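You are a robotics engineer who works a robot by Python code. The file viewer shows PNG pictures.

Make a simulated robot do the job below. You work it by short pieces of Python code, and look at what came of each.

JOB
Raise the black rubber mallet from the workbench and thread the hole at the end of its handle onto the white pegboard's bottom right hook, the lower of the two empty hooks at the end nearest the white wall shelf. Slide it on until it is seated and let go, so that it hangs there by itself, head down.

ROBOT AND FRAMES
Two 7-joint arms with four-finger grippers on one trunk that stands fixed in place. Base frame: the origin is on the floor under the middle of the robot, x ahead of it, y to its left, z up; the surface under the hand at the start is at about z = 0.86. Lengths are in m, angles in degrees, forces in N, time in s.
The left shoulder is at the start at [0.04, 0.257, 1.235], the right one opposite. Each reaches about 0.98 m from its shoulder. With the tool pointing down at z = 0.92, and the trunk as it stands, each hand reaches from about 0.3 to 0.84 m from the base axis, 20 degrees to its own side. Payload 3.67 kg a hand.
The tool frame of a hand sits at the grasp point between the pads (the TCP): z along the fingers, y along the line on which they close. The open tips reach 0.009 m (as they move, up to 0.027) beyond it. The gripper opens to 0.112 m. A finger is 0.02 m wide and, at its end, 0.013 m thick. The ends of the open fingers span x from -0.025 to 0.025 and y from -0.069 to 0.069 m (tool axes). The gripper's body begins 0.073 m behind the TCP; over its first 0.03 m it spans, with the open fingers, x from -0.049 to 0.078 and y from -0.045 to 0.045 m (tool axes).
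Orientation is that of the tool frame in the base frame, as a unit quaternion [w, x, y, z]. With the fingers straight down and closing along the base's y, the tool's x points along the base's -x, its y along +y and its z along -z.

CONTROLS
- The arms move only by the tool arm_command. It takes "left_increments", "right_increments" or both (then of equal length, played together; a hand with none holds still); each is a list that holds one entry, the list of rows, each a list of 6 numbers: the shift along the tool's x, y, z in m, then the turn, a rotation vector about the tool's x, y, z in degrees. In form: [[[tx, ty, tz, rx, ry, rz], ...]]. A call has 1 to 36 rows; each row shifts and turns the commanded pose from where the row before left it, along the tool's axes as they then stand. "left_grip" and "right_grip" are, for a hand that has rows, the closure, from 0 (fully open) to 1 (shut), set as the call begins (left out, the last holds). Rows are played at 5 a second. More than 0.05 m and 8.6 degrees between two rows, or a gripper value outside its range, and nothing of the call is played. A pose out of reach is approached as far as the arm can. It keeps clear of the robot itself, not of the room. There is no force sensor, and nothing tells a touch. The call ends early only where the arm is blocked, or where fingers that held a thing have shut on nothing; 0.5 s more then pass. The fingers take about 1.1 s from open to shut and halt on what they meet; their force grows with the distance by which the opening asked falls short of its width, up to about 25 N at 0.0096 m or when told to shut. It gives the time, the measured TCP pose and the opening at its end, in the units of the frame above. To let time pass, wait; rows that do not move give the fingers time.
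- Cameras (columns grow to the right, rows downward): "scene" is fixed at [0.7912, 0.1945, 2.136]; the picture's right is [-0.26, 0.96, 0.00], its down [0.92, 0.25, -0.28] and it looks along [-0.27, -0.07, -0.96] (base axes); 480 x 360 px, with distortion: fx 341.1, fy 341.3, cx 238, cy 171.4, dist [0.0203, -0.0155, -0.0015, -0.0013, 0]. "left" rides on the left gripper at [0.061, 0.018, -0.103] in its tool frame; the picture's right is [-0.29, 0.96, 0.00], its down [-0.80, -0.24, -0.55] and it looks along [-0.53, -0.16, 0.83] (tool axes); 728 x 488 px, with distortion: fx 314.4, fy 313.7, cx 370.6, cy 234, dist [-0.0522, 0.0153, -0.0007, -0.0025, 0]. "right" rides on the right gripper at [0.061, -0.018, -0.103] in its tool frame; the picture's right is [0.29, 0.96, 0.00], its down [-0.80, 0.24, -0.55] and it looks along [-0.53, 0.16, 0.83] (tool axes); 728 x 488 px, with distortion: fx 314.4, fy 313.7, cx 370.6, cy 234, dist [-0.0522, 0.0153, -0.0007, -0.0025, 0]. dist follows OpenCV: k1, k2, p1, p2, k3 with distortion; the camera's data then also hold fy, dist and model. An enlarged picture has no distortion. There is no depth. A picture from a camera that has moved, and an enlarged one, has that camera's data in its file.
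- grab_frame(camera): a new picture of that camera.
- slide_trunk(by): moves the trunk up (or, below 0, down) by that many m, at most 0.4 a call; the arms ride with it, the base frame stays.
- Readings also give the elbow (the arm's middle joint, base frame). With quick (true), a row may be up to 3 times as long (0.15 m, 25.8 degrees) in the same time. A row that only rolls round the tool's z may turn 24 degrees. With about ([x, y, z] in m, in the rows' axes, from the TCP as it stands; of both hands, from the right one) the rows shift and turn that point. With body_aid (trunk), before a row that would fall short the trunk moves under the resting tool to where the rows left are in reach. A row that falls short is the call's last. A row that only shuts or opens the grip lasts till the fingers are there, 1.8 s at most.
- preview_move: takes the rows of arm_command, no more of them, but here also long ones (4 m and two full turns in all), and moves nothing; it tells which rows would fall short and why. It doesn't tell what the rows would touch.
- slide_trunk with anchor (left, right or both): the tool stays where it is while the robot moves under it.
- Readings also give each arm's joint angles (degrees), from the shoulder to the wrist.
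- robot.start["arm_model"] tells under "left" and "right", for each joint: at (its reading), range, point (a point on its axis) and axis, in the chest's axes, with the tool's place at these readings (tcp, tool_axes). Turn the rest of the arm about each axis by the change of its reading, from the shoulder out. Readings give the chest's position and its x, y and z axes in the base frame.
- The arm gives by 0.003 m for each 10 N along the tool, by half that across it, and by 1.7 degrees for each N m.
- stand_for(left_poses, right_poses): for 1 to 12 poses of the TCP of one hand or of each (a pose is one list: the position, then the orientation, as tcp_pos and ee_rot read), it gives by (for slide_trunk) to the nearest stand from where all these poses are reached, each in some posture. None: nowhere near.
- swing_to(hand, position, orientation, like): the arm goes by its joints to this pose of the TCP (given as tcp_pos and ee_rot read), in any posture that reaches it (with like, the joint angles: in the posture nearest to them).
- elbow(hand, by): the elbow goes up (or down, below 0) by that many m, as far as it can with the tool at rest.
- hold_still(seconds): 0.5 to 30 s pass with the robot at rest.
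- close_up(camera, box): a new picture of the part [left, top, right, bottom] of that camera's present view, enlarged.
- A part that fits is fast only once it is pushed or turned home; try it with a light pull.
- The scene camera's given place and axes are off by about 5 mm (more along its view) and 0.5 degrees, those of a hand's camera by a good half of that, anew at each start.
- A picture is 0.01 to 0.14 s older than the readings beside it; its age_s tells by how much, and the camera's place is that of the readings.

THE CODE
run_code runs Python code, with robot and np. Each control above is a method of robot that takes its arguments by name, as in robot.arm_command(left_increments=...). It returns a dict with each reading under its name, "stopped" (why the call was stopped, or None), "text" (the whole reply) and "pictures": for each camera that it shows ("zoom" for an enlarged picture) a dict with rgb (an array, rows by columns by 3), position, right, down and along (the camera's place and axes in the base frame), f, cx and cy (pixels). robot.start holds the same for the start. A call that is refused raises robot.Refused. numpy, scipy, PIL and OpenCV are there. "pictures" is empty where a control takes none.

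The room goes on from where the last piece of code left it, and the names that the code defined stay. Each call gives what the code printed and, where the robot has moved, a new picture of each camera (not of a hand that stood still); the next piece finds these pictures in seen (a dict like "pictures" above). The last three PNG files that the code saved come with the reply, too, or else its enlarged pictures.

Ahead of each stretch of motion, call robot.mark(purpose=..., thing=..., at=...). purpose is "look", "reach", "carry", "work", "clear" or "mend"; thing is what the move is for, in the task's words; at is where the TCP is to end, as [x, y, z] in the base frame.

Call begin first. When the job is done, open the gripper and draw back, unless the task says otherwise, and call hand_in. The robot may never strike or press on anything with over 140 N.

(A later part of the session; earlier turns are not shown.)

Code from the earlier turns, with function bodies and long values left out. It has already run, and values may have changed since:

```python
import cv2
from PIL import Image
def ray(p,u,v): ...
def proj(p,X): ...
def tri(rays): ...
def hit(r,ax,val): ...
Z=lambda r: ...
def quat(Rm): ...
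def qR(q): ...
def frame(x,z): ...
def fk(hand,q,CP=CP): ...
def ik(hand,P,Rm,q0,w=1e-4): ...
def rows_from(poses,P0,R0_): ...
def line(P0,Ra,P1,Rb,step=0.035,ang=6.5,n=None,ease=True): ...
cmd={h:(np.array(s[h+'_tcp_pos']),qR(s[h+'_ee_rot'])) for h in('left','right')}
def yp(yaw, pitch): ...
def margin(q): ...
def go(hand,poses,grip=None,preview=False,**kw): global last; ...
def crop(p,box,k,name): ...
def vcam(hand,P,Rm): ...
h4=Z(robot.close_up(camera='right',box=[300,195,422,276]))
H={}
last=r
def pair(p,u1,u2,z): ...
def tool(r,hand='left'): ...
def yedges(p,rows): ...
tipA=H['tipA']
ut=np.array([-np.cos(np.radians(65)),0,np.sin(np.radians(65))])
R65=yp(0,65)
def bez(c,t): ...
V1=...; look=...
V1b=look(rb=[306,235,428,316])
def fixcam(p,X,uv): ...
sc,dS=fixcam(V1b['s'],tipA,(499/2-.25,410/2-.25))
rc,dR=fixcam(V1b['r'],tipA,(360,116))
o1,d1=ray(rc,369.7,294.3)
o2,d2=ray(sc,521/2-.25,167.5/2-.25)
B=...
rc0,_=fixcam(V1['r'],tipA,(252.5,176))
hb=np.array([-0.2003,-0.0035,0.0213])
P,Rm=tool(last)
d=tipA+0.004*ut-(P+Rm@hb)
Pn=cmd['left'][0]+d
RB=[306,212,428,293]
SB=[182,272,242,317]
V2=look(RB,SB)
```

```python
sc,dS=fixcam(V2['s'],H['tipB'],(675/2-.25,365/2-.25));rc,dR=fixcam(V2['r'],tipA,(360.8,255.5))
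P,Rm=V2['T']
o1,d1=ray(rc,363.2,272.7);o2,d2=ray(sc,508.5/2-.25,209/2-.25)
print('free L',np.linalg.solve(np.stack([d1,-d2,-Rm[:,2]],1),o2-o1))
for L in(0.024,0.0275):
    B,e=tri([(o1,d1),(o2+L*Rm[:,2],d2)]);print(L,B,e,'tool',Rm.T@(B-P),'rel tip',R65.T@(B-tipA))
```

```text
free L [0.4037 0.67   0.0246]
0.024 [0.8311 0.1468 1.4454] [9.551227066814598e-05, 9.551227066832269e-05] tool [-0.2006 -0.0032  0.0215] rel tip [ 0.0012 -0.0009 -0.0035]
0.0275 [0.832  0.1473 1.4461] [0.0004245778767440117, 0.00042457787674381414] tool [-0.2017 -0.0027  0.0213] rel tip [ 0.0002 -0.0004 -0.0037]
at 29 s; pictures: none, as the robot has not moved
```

```python
hb=np.array([-0.2009,-0.0031,0.0214]);LH=0.0255
hc=hb-[0,0,LH/2]
P,Rm=tool(last);d=tipA-0.016*ut-(P+Rm@hb)
Pc,Rc=cmd['left'];dl=d-ut*(d@ut);Pn=Pc+d
robot.mark(purpose='work',thing="mallet's hole onto the bottom right hook",at=Pn.tolist())
r=go('left',[(Pc+dl+ut*(d@ut)*t,Rc) for t in np.linspace(0.08,1,8)])
def overlay(V):
    sc,_=fixcam(V['s'],H['tipB'],(675/2-.25,365/2-.25));rc,_=fixcam(V2['r'],tipA,(360.8,255.5))
    P,Rm=V['T'];th=np.linspace(0,2*np.pi,16,endpoint=False);circ=np.stack([np.cos(th),np.sin(th),0*th],1)*0.0046
    a_=cv2.resize(V['r']['rgb'],None,fx=2,fy=2,interpolation=cv2.INTER_CUBIC);b_=cv2.resize(V['s']['rgb'],None,fx=2,fy=2,interpolation=cv2.INTER_CUBIC)
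    for im,cm in((a_,rc),(b_,sc)):
        for off,col in((0,(255,0,0)),(LH,(0,255,255))):
            for u in proj(cm,P+(hb-[0,0,off]+circ)@Rm.T): cv2.circle(im,(int(round(u[0]*2+.5)),int(round(u[1]*2+.5))),1,col,-1)
    Image.fromarray(a_[:800,200:1200]).save('zr.png');Image.fromarray(b_).save('zs.png')
V3=look(RB,SB);overlay(V3)
```

```text
stopped None P [0.6501 0.1507 1.36  ] err [-0.0004 -0.0012 -0.0016] rot err [-0.2237 -0.1819  0.0496] w 0.0224 q [121.8, 33.4, -88.3, 80.8, 94.3, -96.1, 47.7] chest [0.0063, -0.0009, 1.2354]
at 31 s; pictures: scene, left, zr.png, zs.png
```

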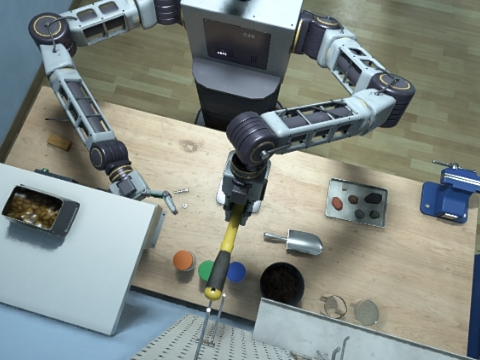

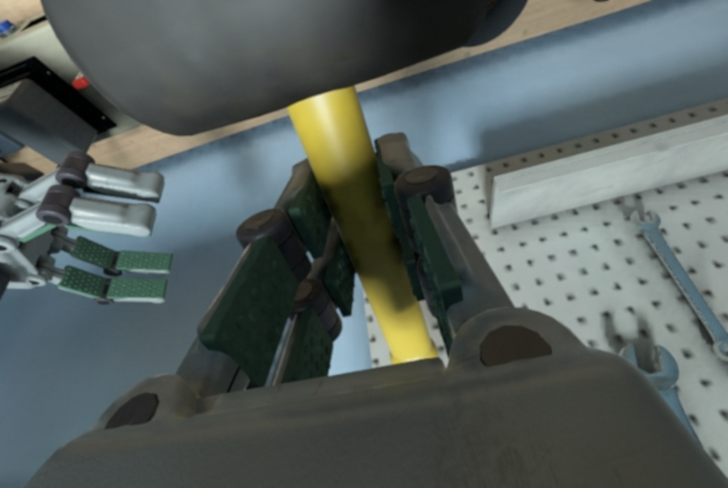

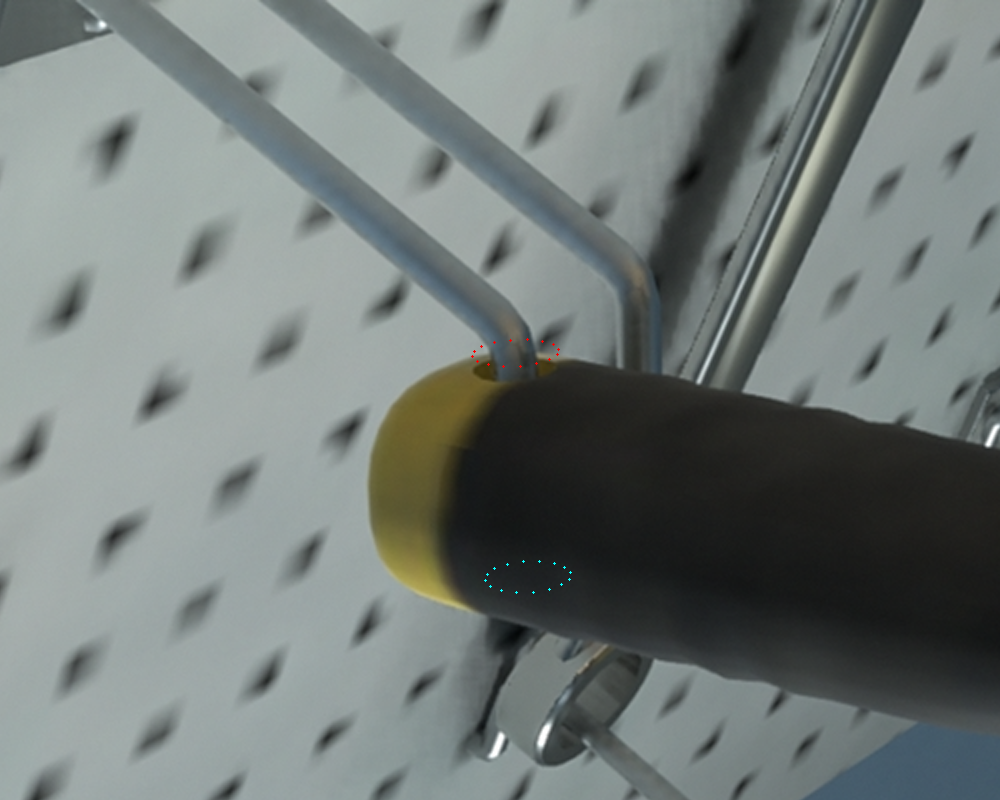

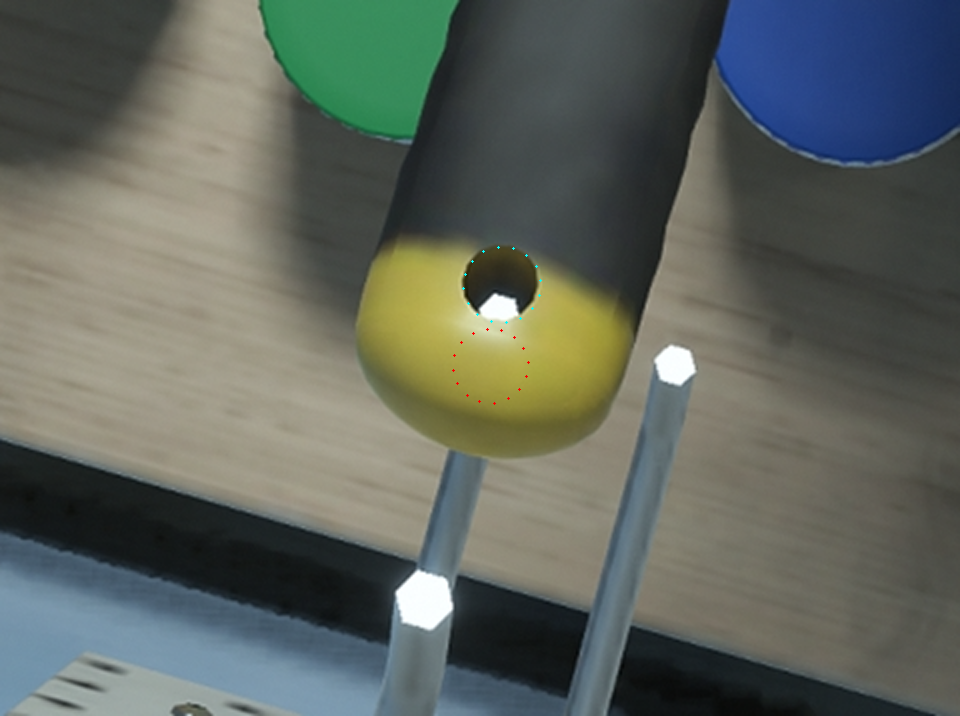

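```python
def holepos(V,uB,uT,Rm):
    sc,_=fixcam(V['s'],H['tipB'],(675/2-.25,365/2-.25));rc,_=fixcam(V2['r'],tipA,(360.8,255.5))
    o1,d1=ray(rc,*uB);o2,d2=ray(sc,uT[0]/2-.25,uT[1]/2-.25)
    return tri([(o1,d1),(o2+LH*Rm[:,2],d2)])
Pc,Rc=cmd['left']
B,e=holepos(V3,(356.8,183.8),(500.5,283),Rc);print(R65.T@(B-tipA),e)
hbc=Rc.T@(B-Pc);print(hbc)
VX=tipA-0.020*ut
def pose(th,a_,off,dy=0):  # bend vertex a_ inside the entry opening, off toward the head
    R=yp(0,th);return (VX+[0,dy,0]-R@(hbc+np.array([off,0,-a_])),R)
def seq(A,B_,n): return [pose(*(np.array(A)+(np.array(B_)-np.array(A))*t)) for t in np.arange(1,n+1)/n]
loc=Rc.T@(VX-B);st=(65,-loc[2],loc[0],-loc[1]);print(st)
def lz(): return Z(robot.close_up(camera='left',box=[180,50,520,390]))
LZ0=lz()
nx=(55,0.0025,0.0017,0)
robot.mark(purpose='work',thing="mallet's hole round the hook's bend",at=pose(*nx)[0].tolist())
r=go('left',seq(st,(63,-0.001,0.0005,0),2)+seq((63,-0.001,0.0005,0),nx,6));st=nx
def check():
    global hb
    V=look(RB,SB);V['T']=cmd['left'];hb=hbc;overlay(V);V['l']=lz()
    Image.fromarray(np.concatenate([V['l']['rgb'],np.clip(128+2*(V['l']['rgb'].astype(int)-LZ0['rgb']),0,255).astype(np.uint8)],1)).save('c1.png');return V
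V4=check()
```

```text
[ 0.0001 -0.0003  0.0165] [0.0001356879192270903, 0.00013568791922710034]
[-0.2003 -0.0044  0.0203]
(65, np.float64(-0.003546980811224487), np.float64(-9.573225144699098e-05), np.float64(-0.00030555422259540005))
stopped None P [0.6703 0.1522 1.325 ] err [ 0.001   0.     -0.0004] rot err [-0.0059  0.0869  0.3623] w 0.0224 q [119.9, 38.3, -91.0, 90.6, 85.8, -85.7, 52.2] chest [0.0064, -0.0007, 1.2348]
at 33 s; pictures: scene, left, zr.png, zs.png, c1.png
```

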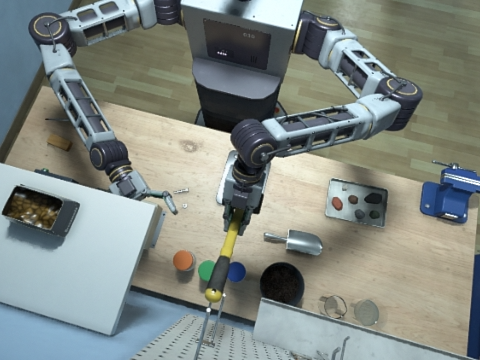

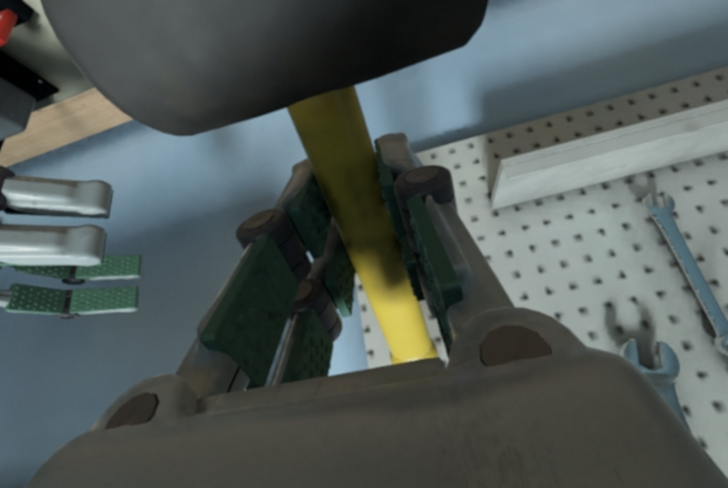

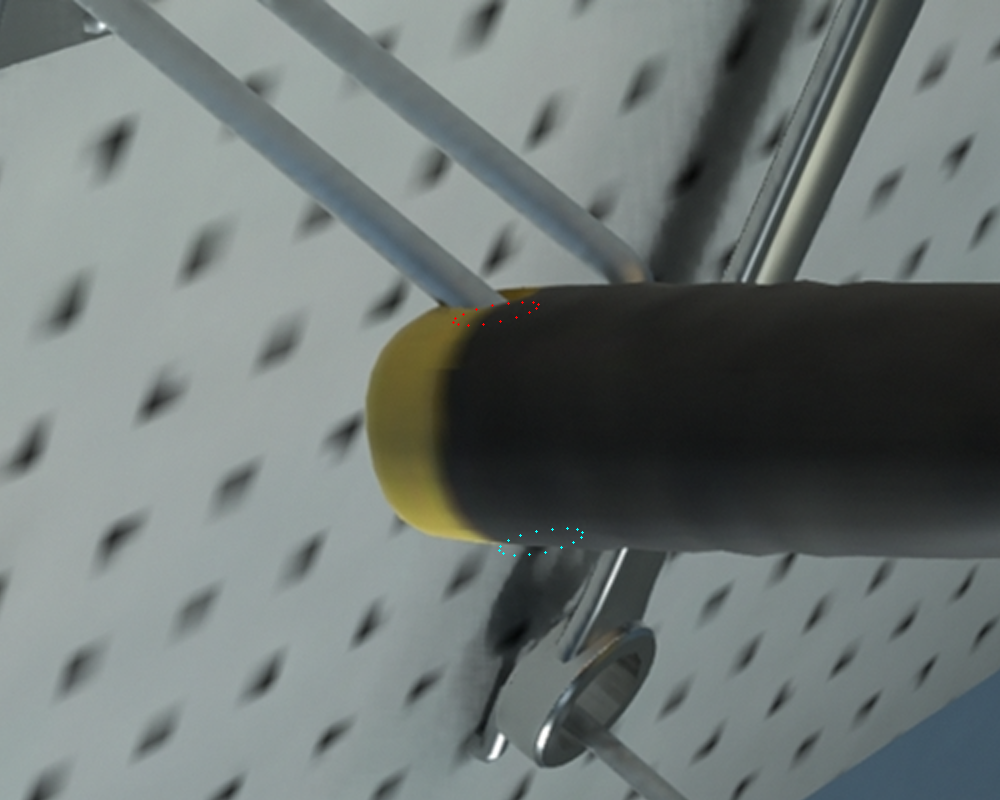

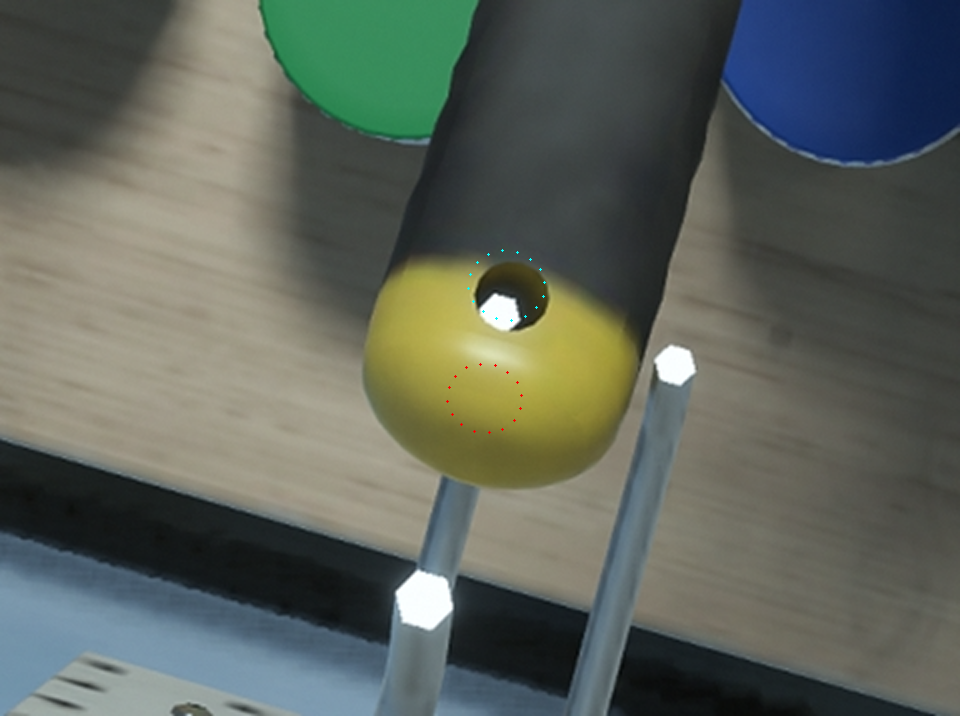

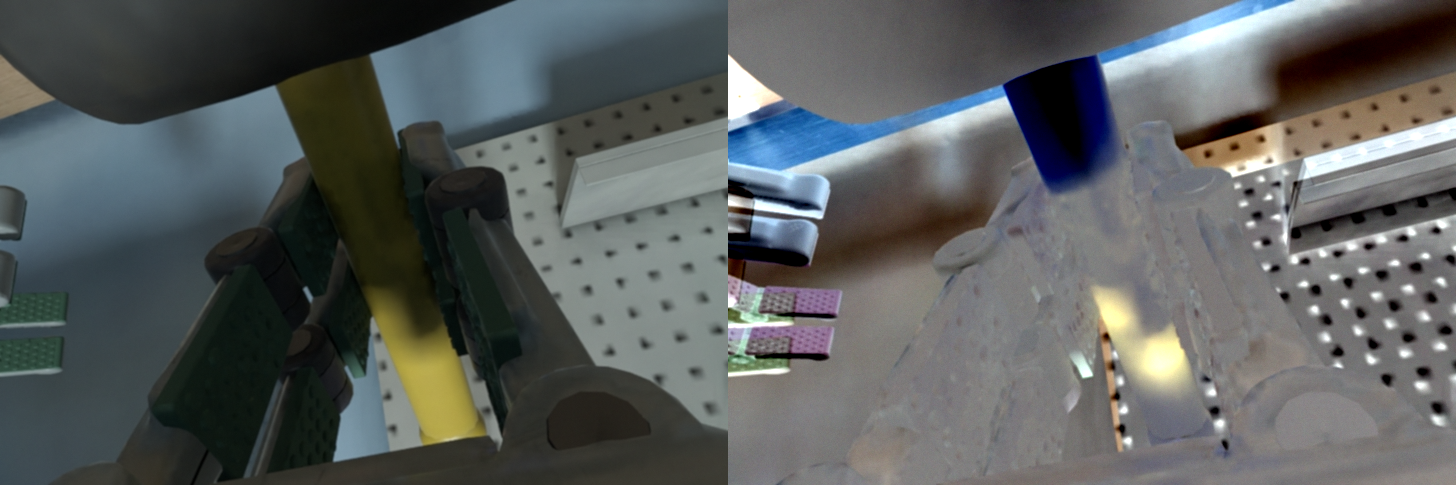

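```python
Pc,Rc=cmd['left']
B,e=holepos(V4,((200+494)/2,297/2),(511.5,296.5),Rc);loc=Rc.T@(VX-B);print(loc,e,'tip',Rc.T@(tipA-B))
hbc=Rc.T@(B-Pc);print(hbc)
st=(55,-loc[2],loc[0],-loc[1]);print(st)
nx=(51.5,st[1]+0.003,0.0022,0)
robot.mark(purpose='work',thing="mallet's hole round the hook's bend",at=pose(*nx)[0].tolist())
r=go('left',seq(st,nx,4));st=nx
V5=check()
```

```text
[ 0.0021 -0.0009 -0.0039] [6.548723328184625e-05, 6.548723328178986e-05] tip [-0.0013 -0.0009 -0.0236]
[-0.2007 -0.0035  0.0217]
(55, np.float64(0.003936148469242018), np.float64(0.0021479180580687668), np.float64(0.0009001670012951657))
stopped None P [0.6782 0.1516 1.312 ] err [ 0.0006  0.0003 -0.0007] rot err [-0.0704 -0.0368  0.146 ] w 0.0224 q [118.7, 39.4, -91.7, 93.3, 81.6, -82.4, 54.4] chest [0.0064, -0.0008, 1.2348]
at 35 s; pictures: scene, left, zr.png, zs.png, c1.png
```

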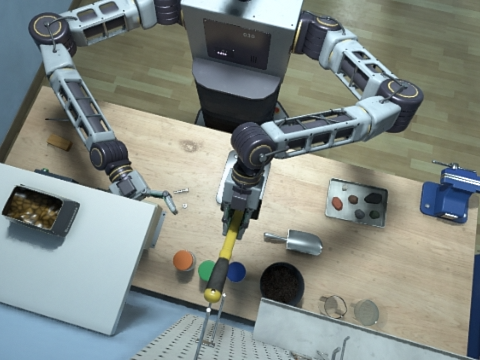

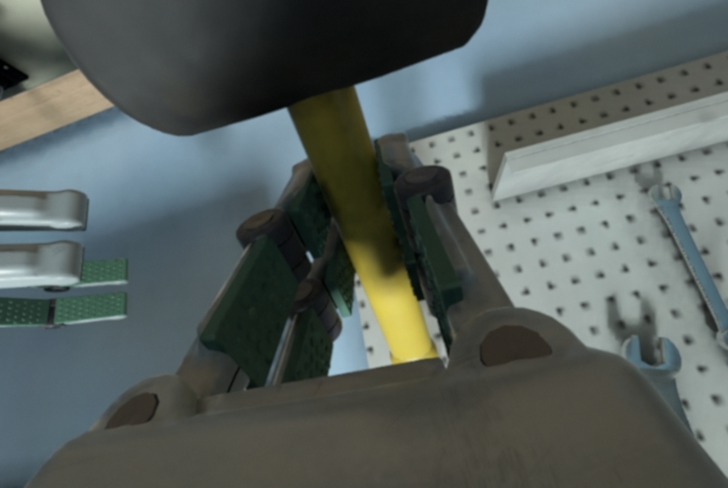

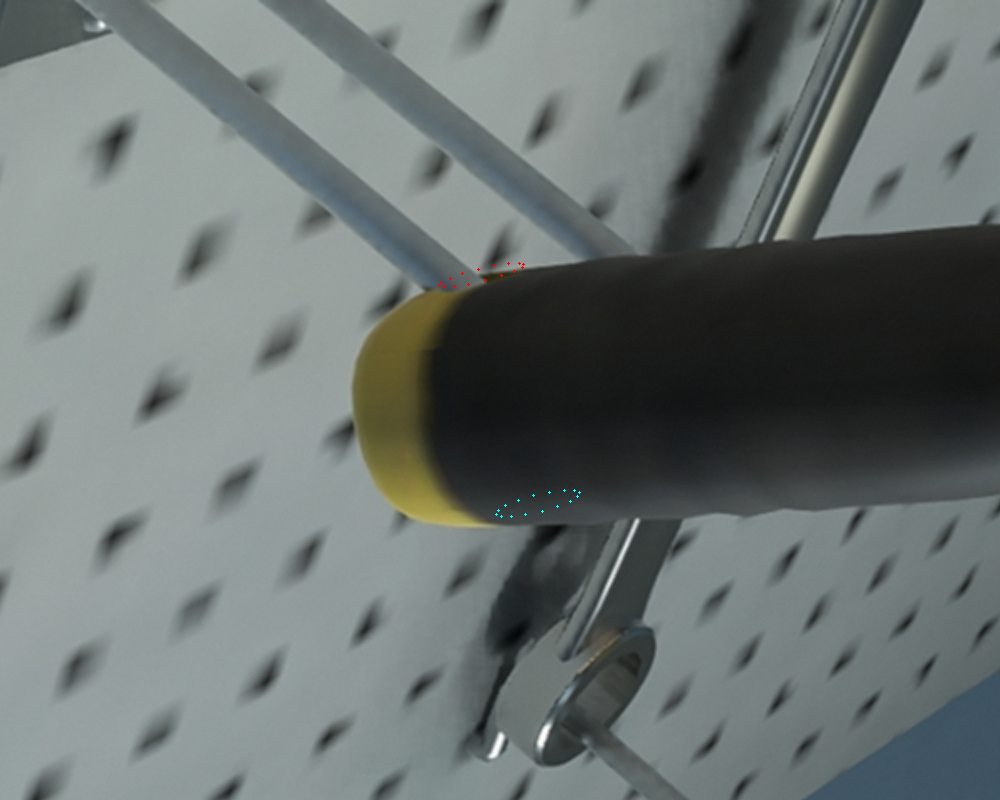

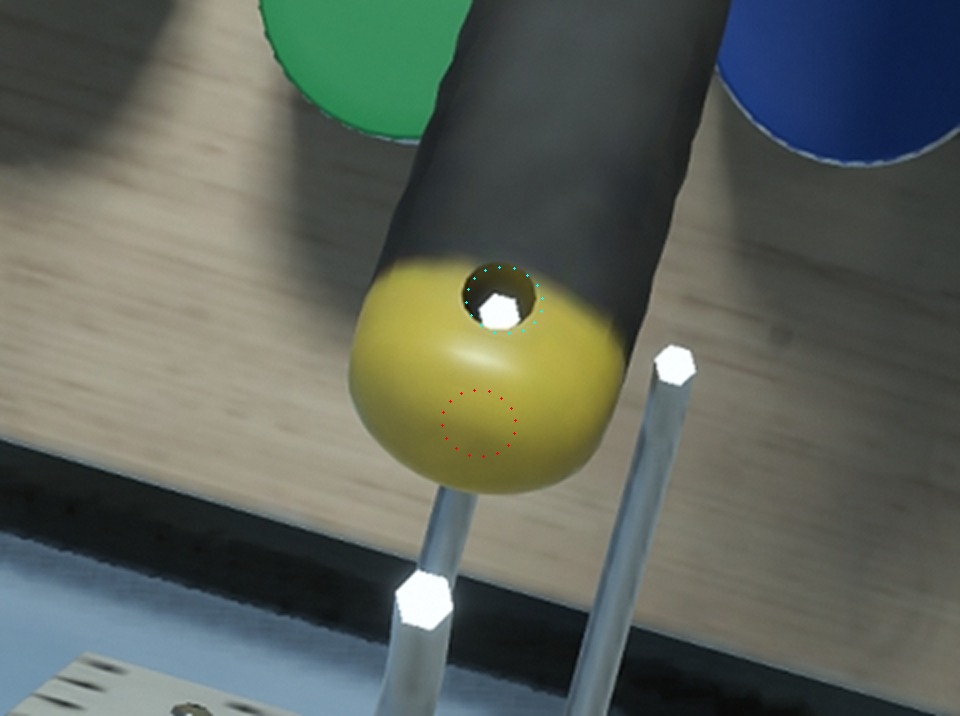

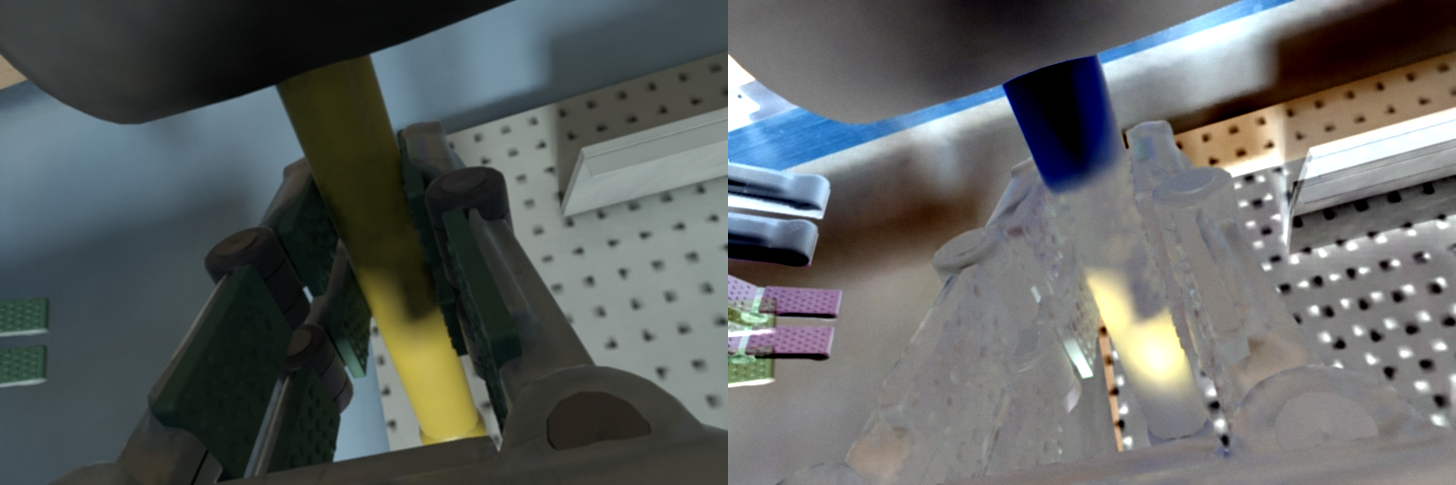

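```python
nx=(47,0.0082,0.0022,0.0002)
robot.mark(purpose='work',thing="mallet's hole round the hook's bend",at=pose(*nx)[0].tolist())
r=go('left',seq(st,nx,5));st=nx
V6=check()
```

```text
stopped None P [0.6885 0.151  1.2984] err [ 0.0008 -0.0005 -0.0008] rot err [-0.042   0.0779 -0.1066] w 0.0224 q [117.3, 40.7, -92.7, 96.2, 76.3, -78.5, 57.3] chest [0.0063, -0.0006, 1.2348]
at 36 s; pictures: scene, left, zr.png, zs.png, c1.png
```

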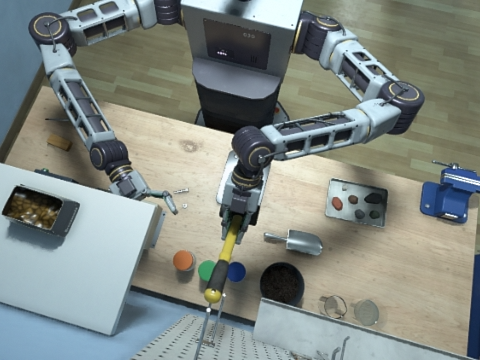

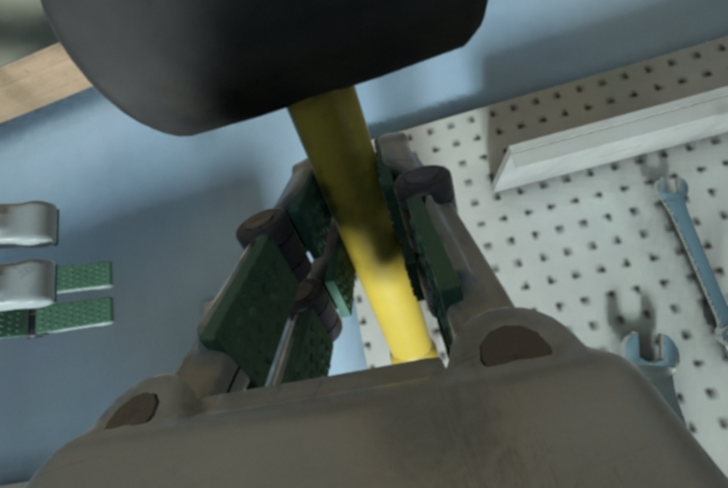

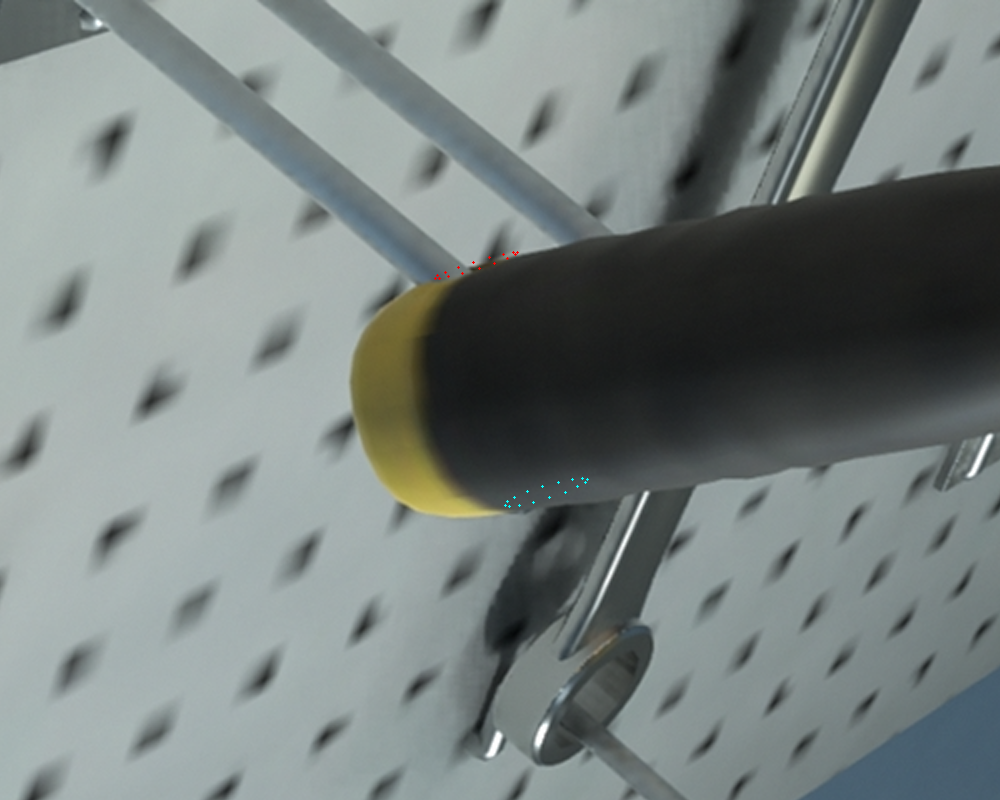

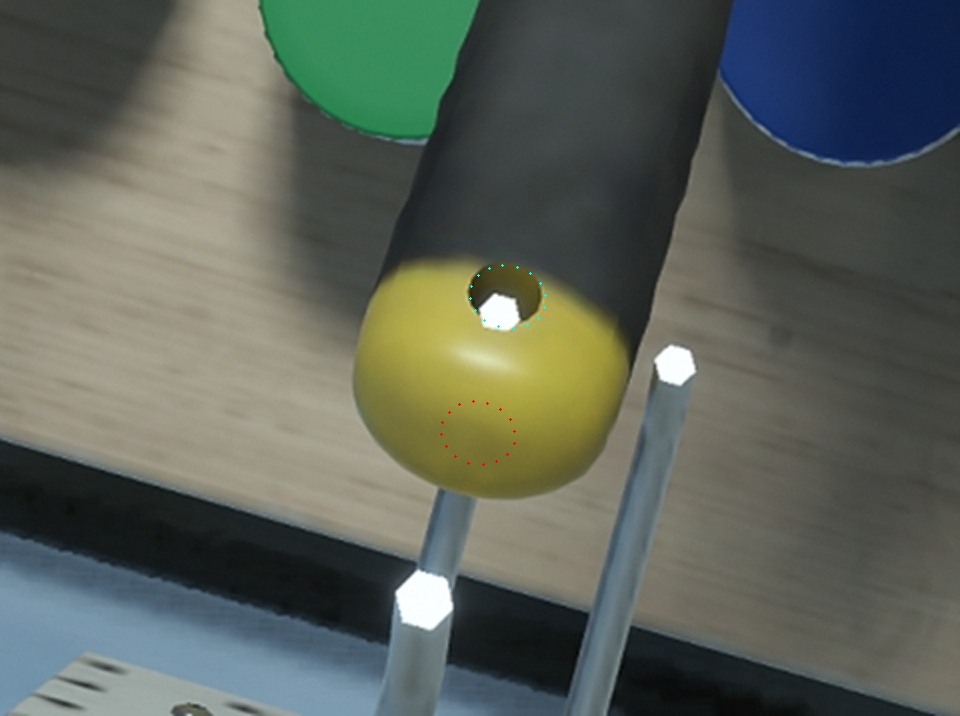

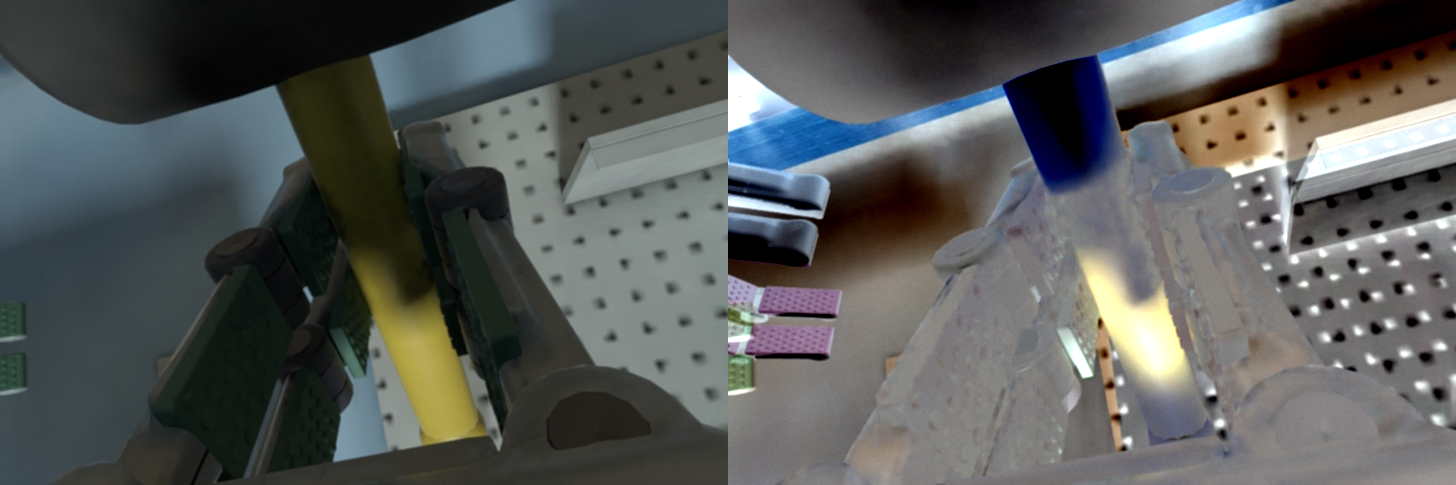

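```python
nx=(41,0.0104,0.0022,0.0002)
robot.mark(purpose='work',thing="mallet's hole round the hook's bend",at=pose(*nx)[0].tolist())
r=go('left',seq(st,nx,6));st=nx
V7=check()
```

```text
stopped None P [0.6951 0.1511 1.2903] err [-0.0082 -0.0004  0.008 ] rot err [-0.1993  1.3542 -0.161 ] w 0.0224 q [116.8, 41.5, -94.9, 98.3, 71.0, -74.3, 60.4] chest [0.0019, -0.0003, 1.2329]
at 37 s; pictures: scene, right, left, zr.png, zs.png, c1.png
```

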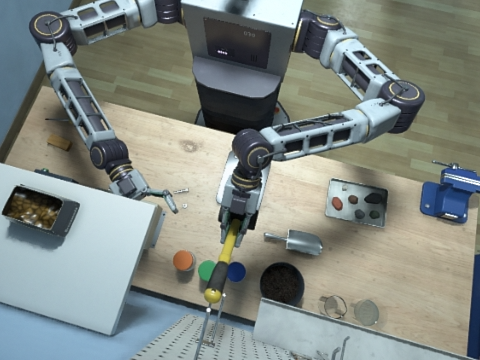

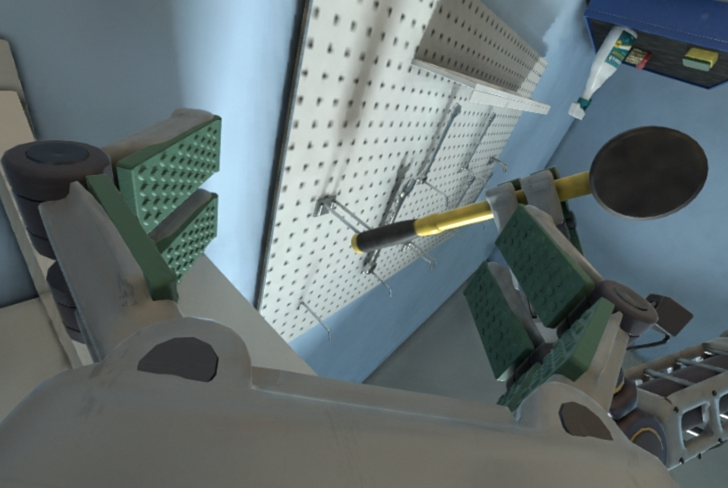

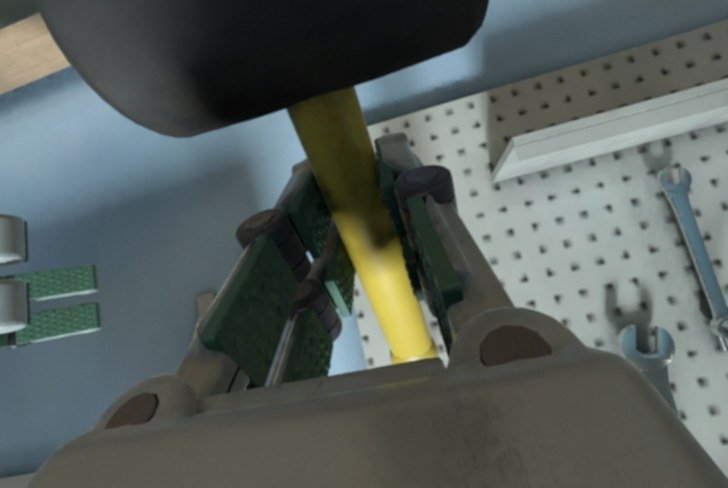

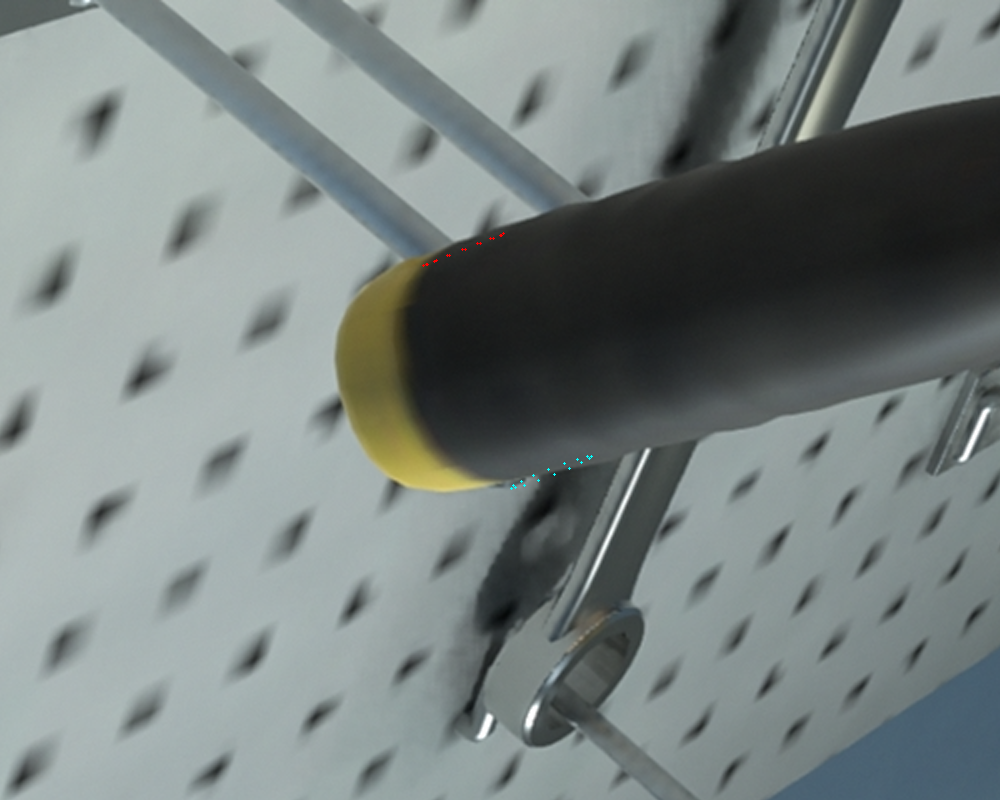

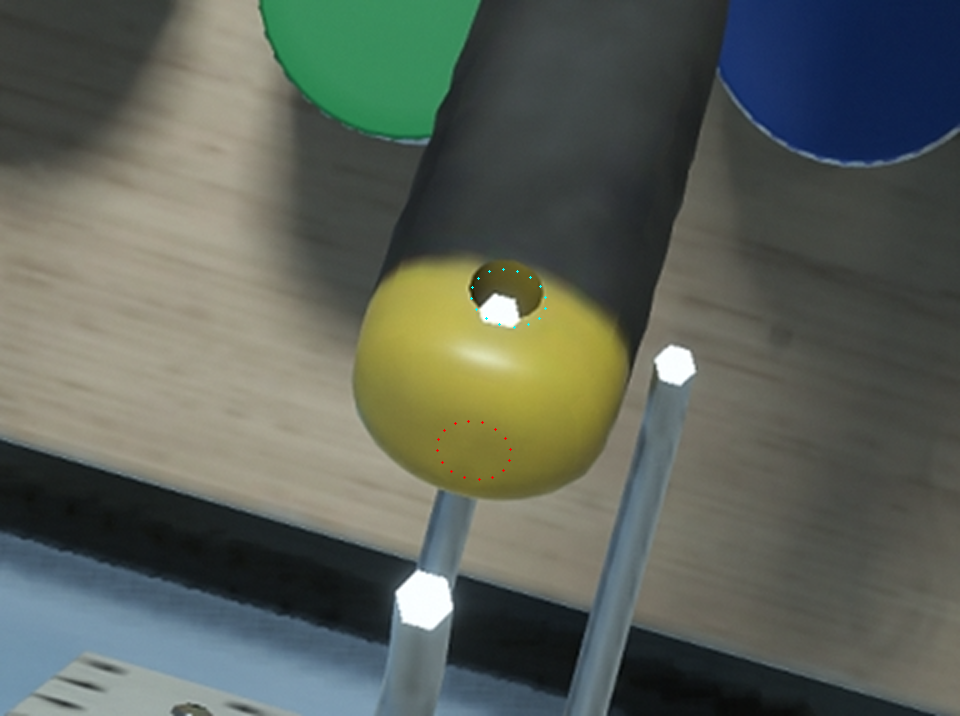

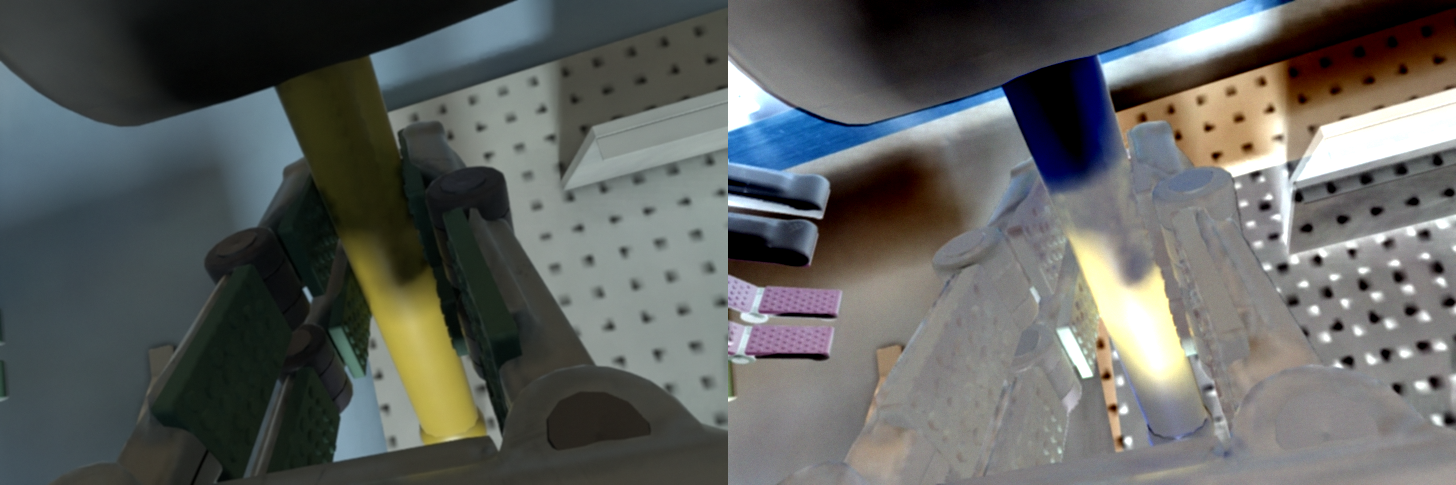

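```python
m_=(46,0.009,0.0022,0.0002);nx=(46,0.0122,0.0025,0.0002)
robot.mark(purpose='mend',thing="mallet's hole round the hook's bend",at=pose(*nx)[0].tolist())
r=go('left',seq(st,m_,3)+seq(m_,nx,4));st=nx
def bgshift(V):
    t=cv2.cvtColor(V2['r']['rgb'],cv2.COLOR_RGB2GRAY)[18:60,40:190];g=cv2.cvtColor(V['r']['rgb'],cv2.COLOR_RGB2GRAY)[:100,:240]
    t=cv2.resize(t,None,fx=4,fy=4,interpolation=cv2.INTER_CUBIC);g=cv2.resize(g,None,fx=4,fy=4,interpolation=cv2.INTER_CUBIC)
    m=cv2.matchTemplate(g,t,cv2.TM_CCOEFF_NORMED);l=cv2.minMaxLoc(m)[3];return np.array([l[0]/4-40,l[1]/4-18])
V8=check()
print([bgshift(V) for V in(V3,V4,V5,V6,V7,V8)])
```

```text
stopped None P [0.6902 0.151  1.2965] err [-0.0027 -0.0005  0.0027] rot err [ 0.    -1.134  0.   ] w 0.0224 q [117.3, 41.1, -93.7, 97.4, 74.2, -76.7, 58.6] chest [0.0036, -0.0004, 1.2356]
[array([ 0.25, -1.25]), array([-0.25, -0.5 ]), array([ 0.  , -1.25]), array([-1.75, -2.  ]), array([ -7.75, -14.25]), array([-2.75, -4.5 ])]
at 39 s; pictures: scene, right, left, zr.png, zs.png, c1.png
```

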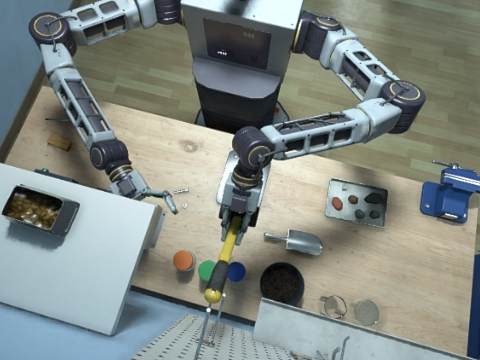

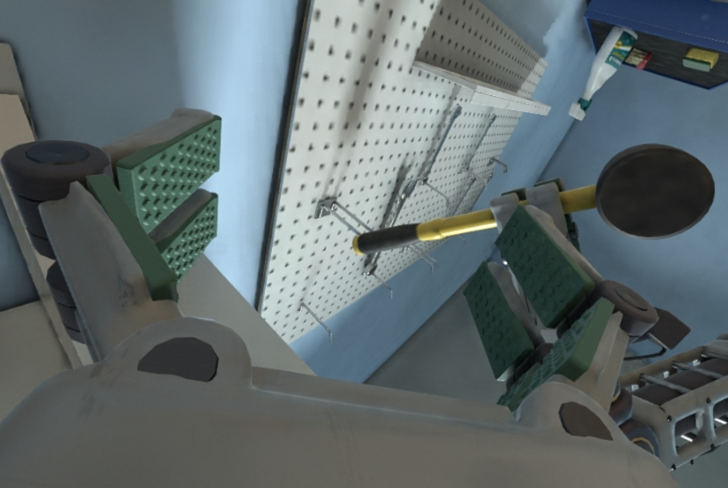

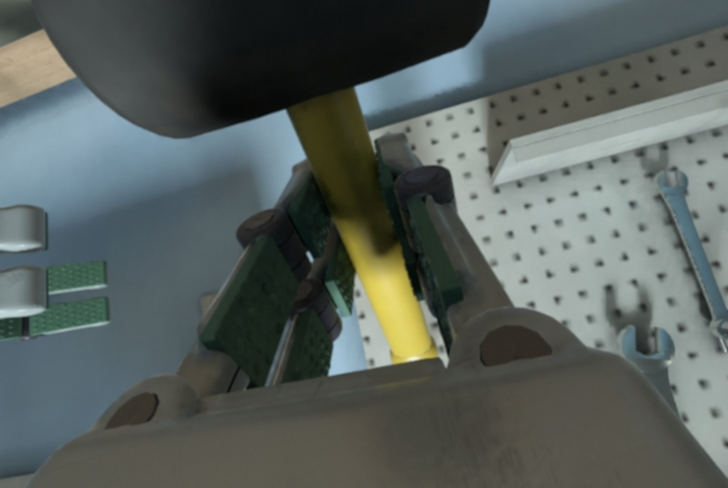

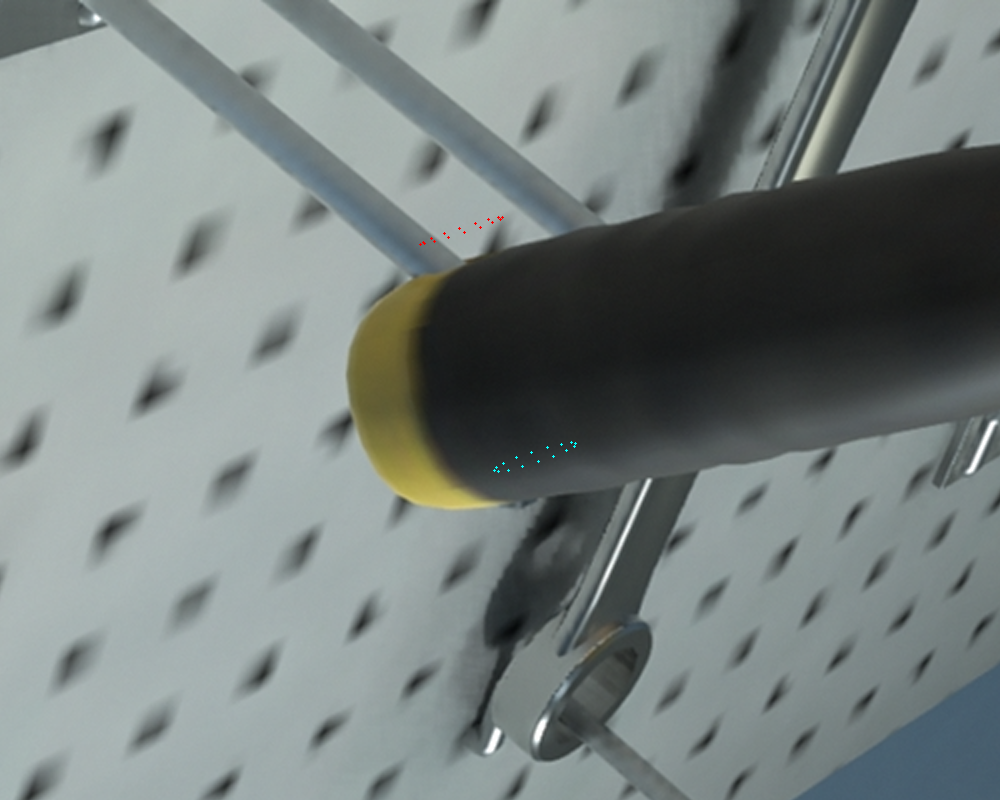

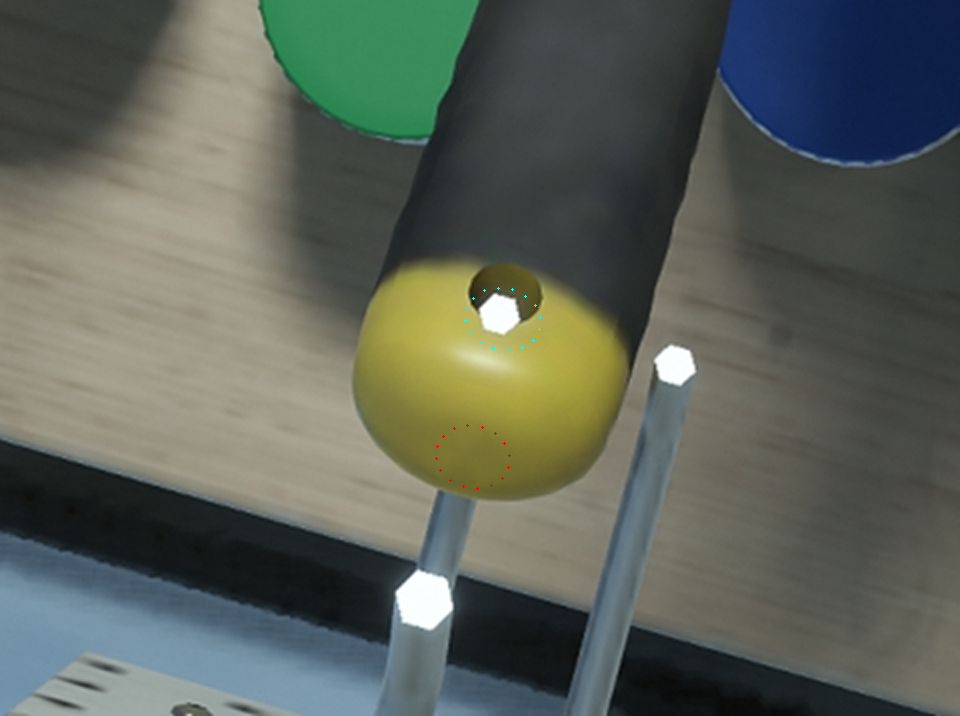

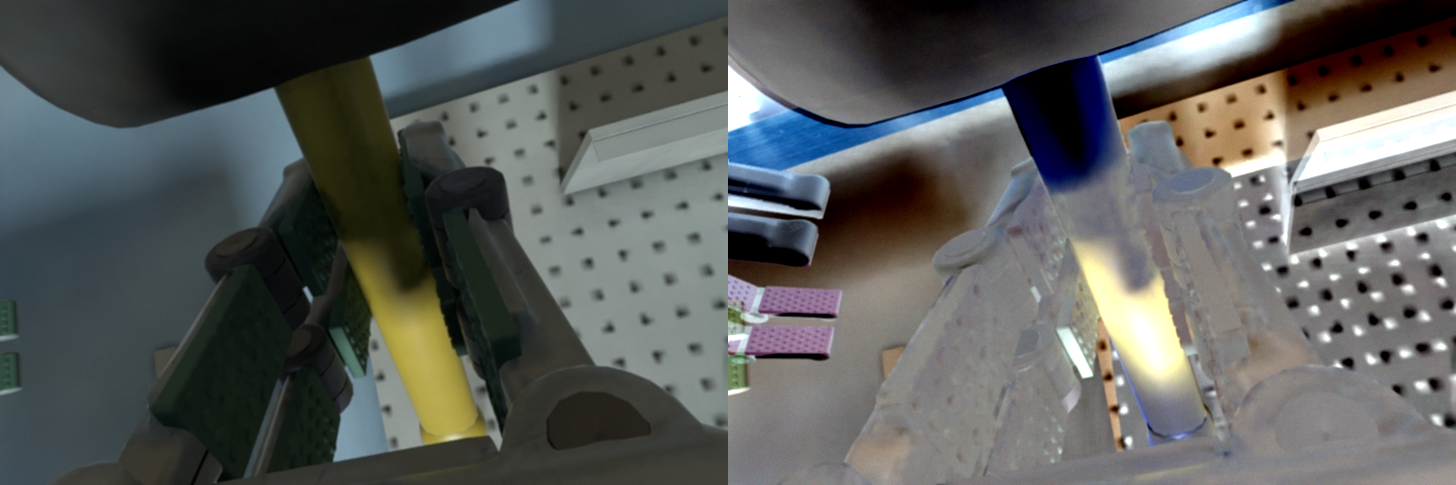

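```python
m_=(50,0.0075,0.0024,0.0002);nx=(50.5,0.0105,0.0028,0.0002)
robot.mark(purpose='mend',thing="mallet's hole round the hook's bend",at=pose(*nx)[0].tolist())
r=go('left',seq(st,m_,3)+seq(m_,nx,3));st=nx
V9=check();print(bgshift(V9))
```

```text
stopped None P [0.6818 0.1522 1.308 ] err [-0.0005  0.0007  0.0005] rot err [-0.2545 -0.6327 -0.0304] w 0.0224 q [118.1, 39.8, -92.0, 94.3, 79.7, -81.0, 55.4] chest [0.0065, 0.0005, 1.2333]
[-2.5 -4. ]
at 40 s; pictures: scene, left, zr.png, zs.png, c1.png
```

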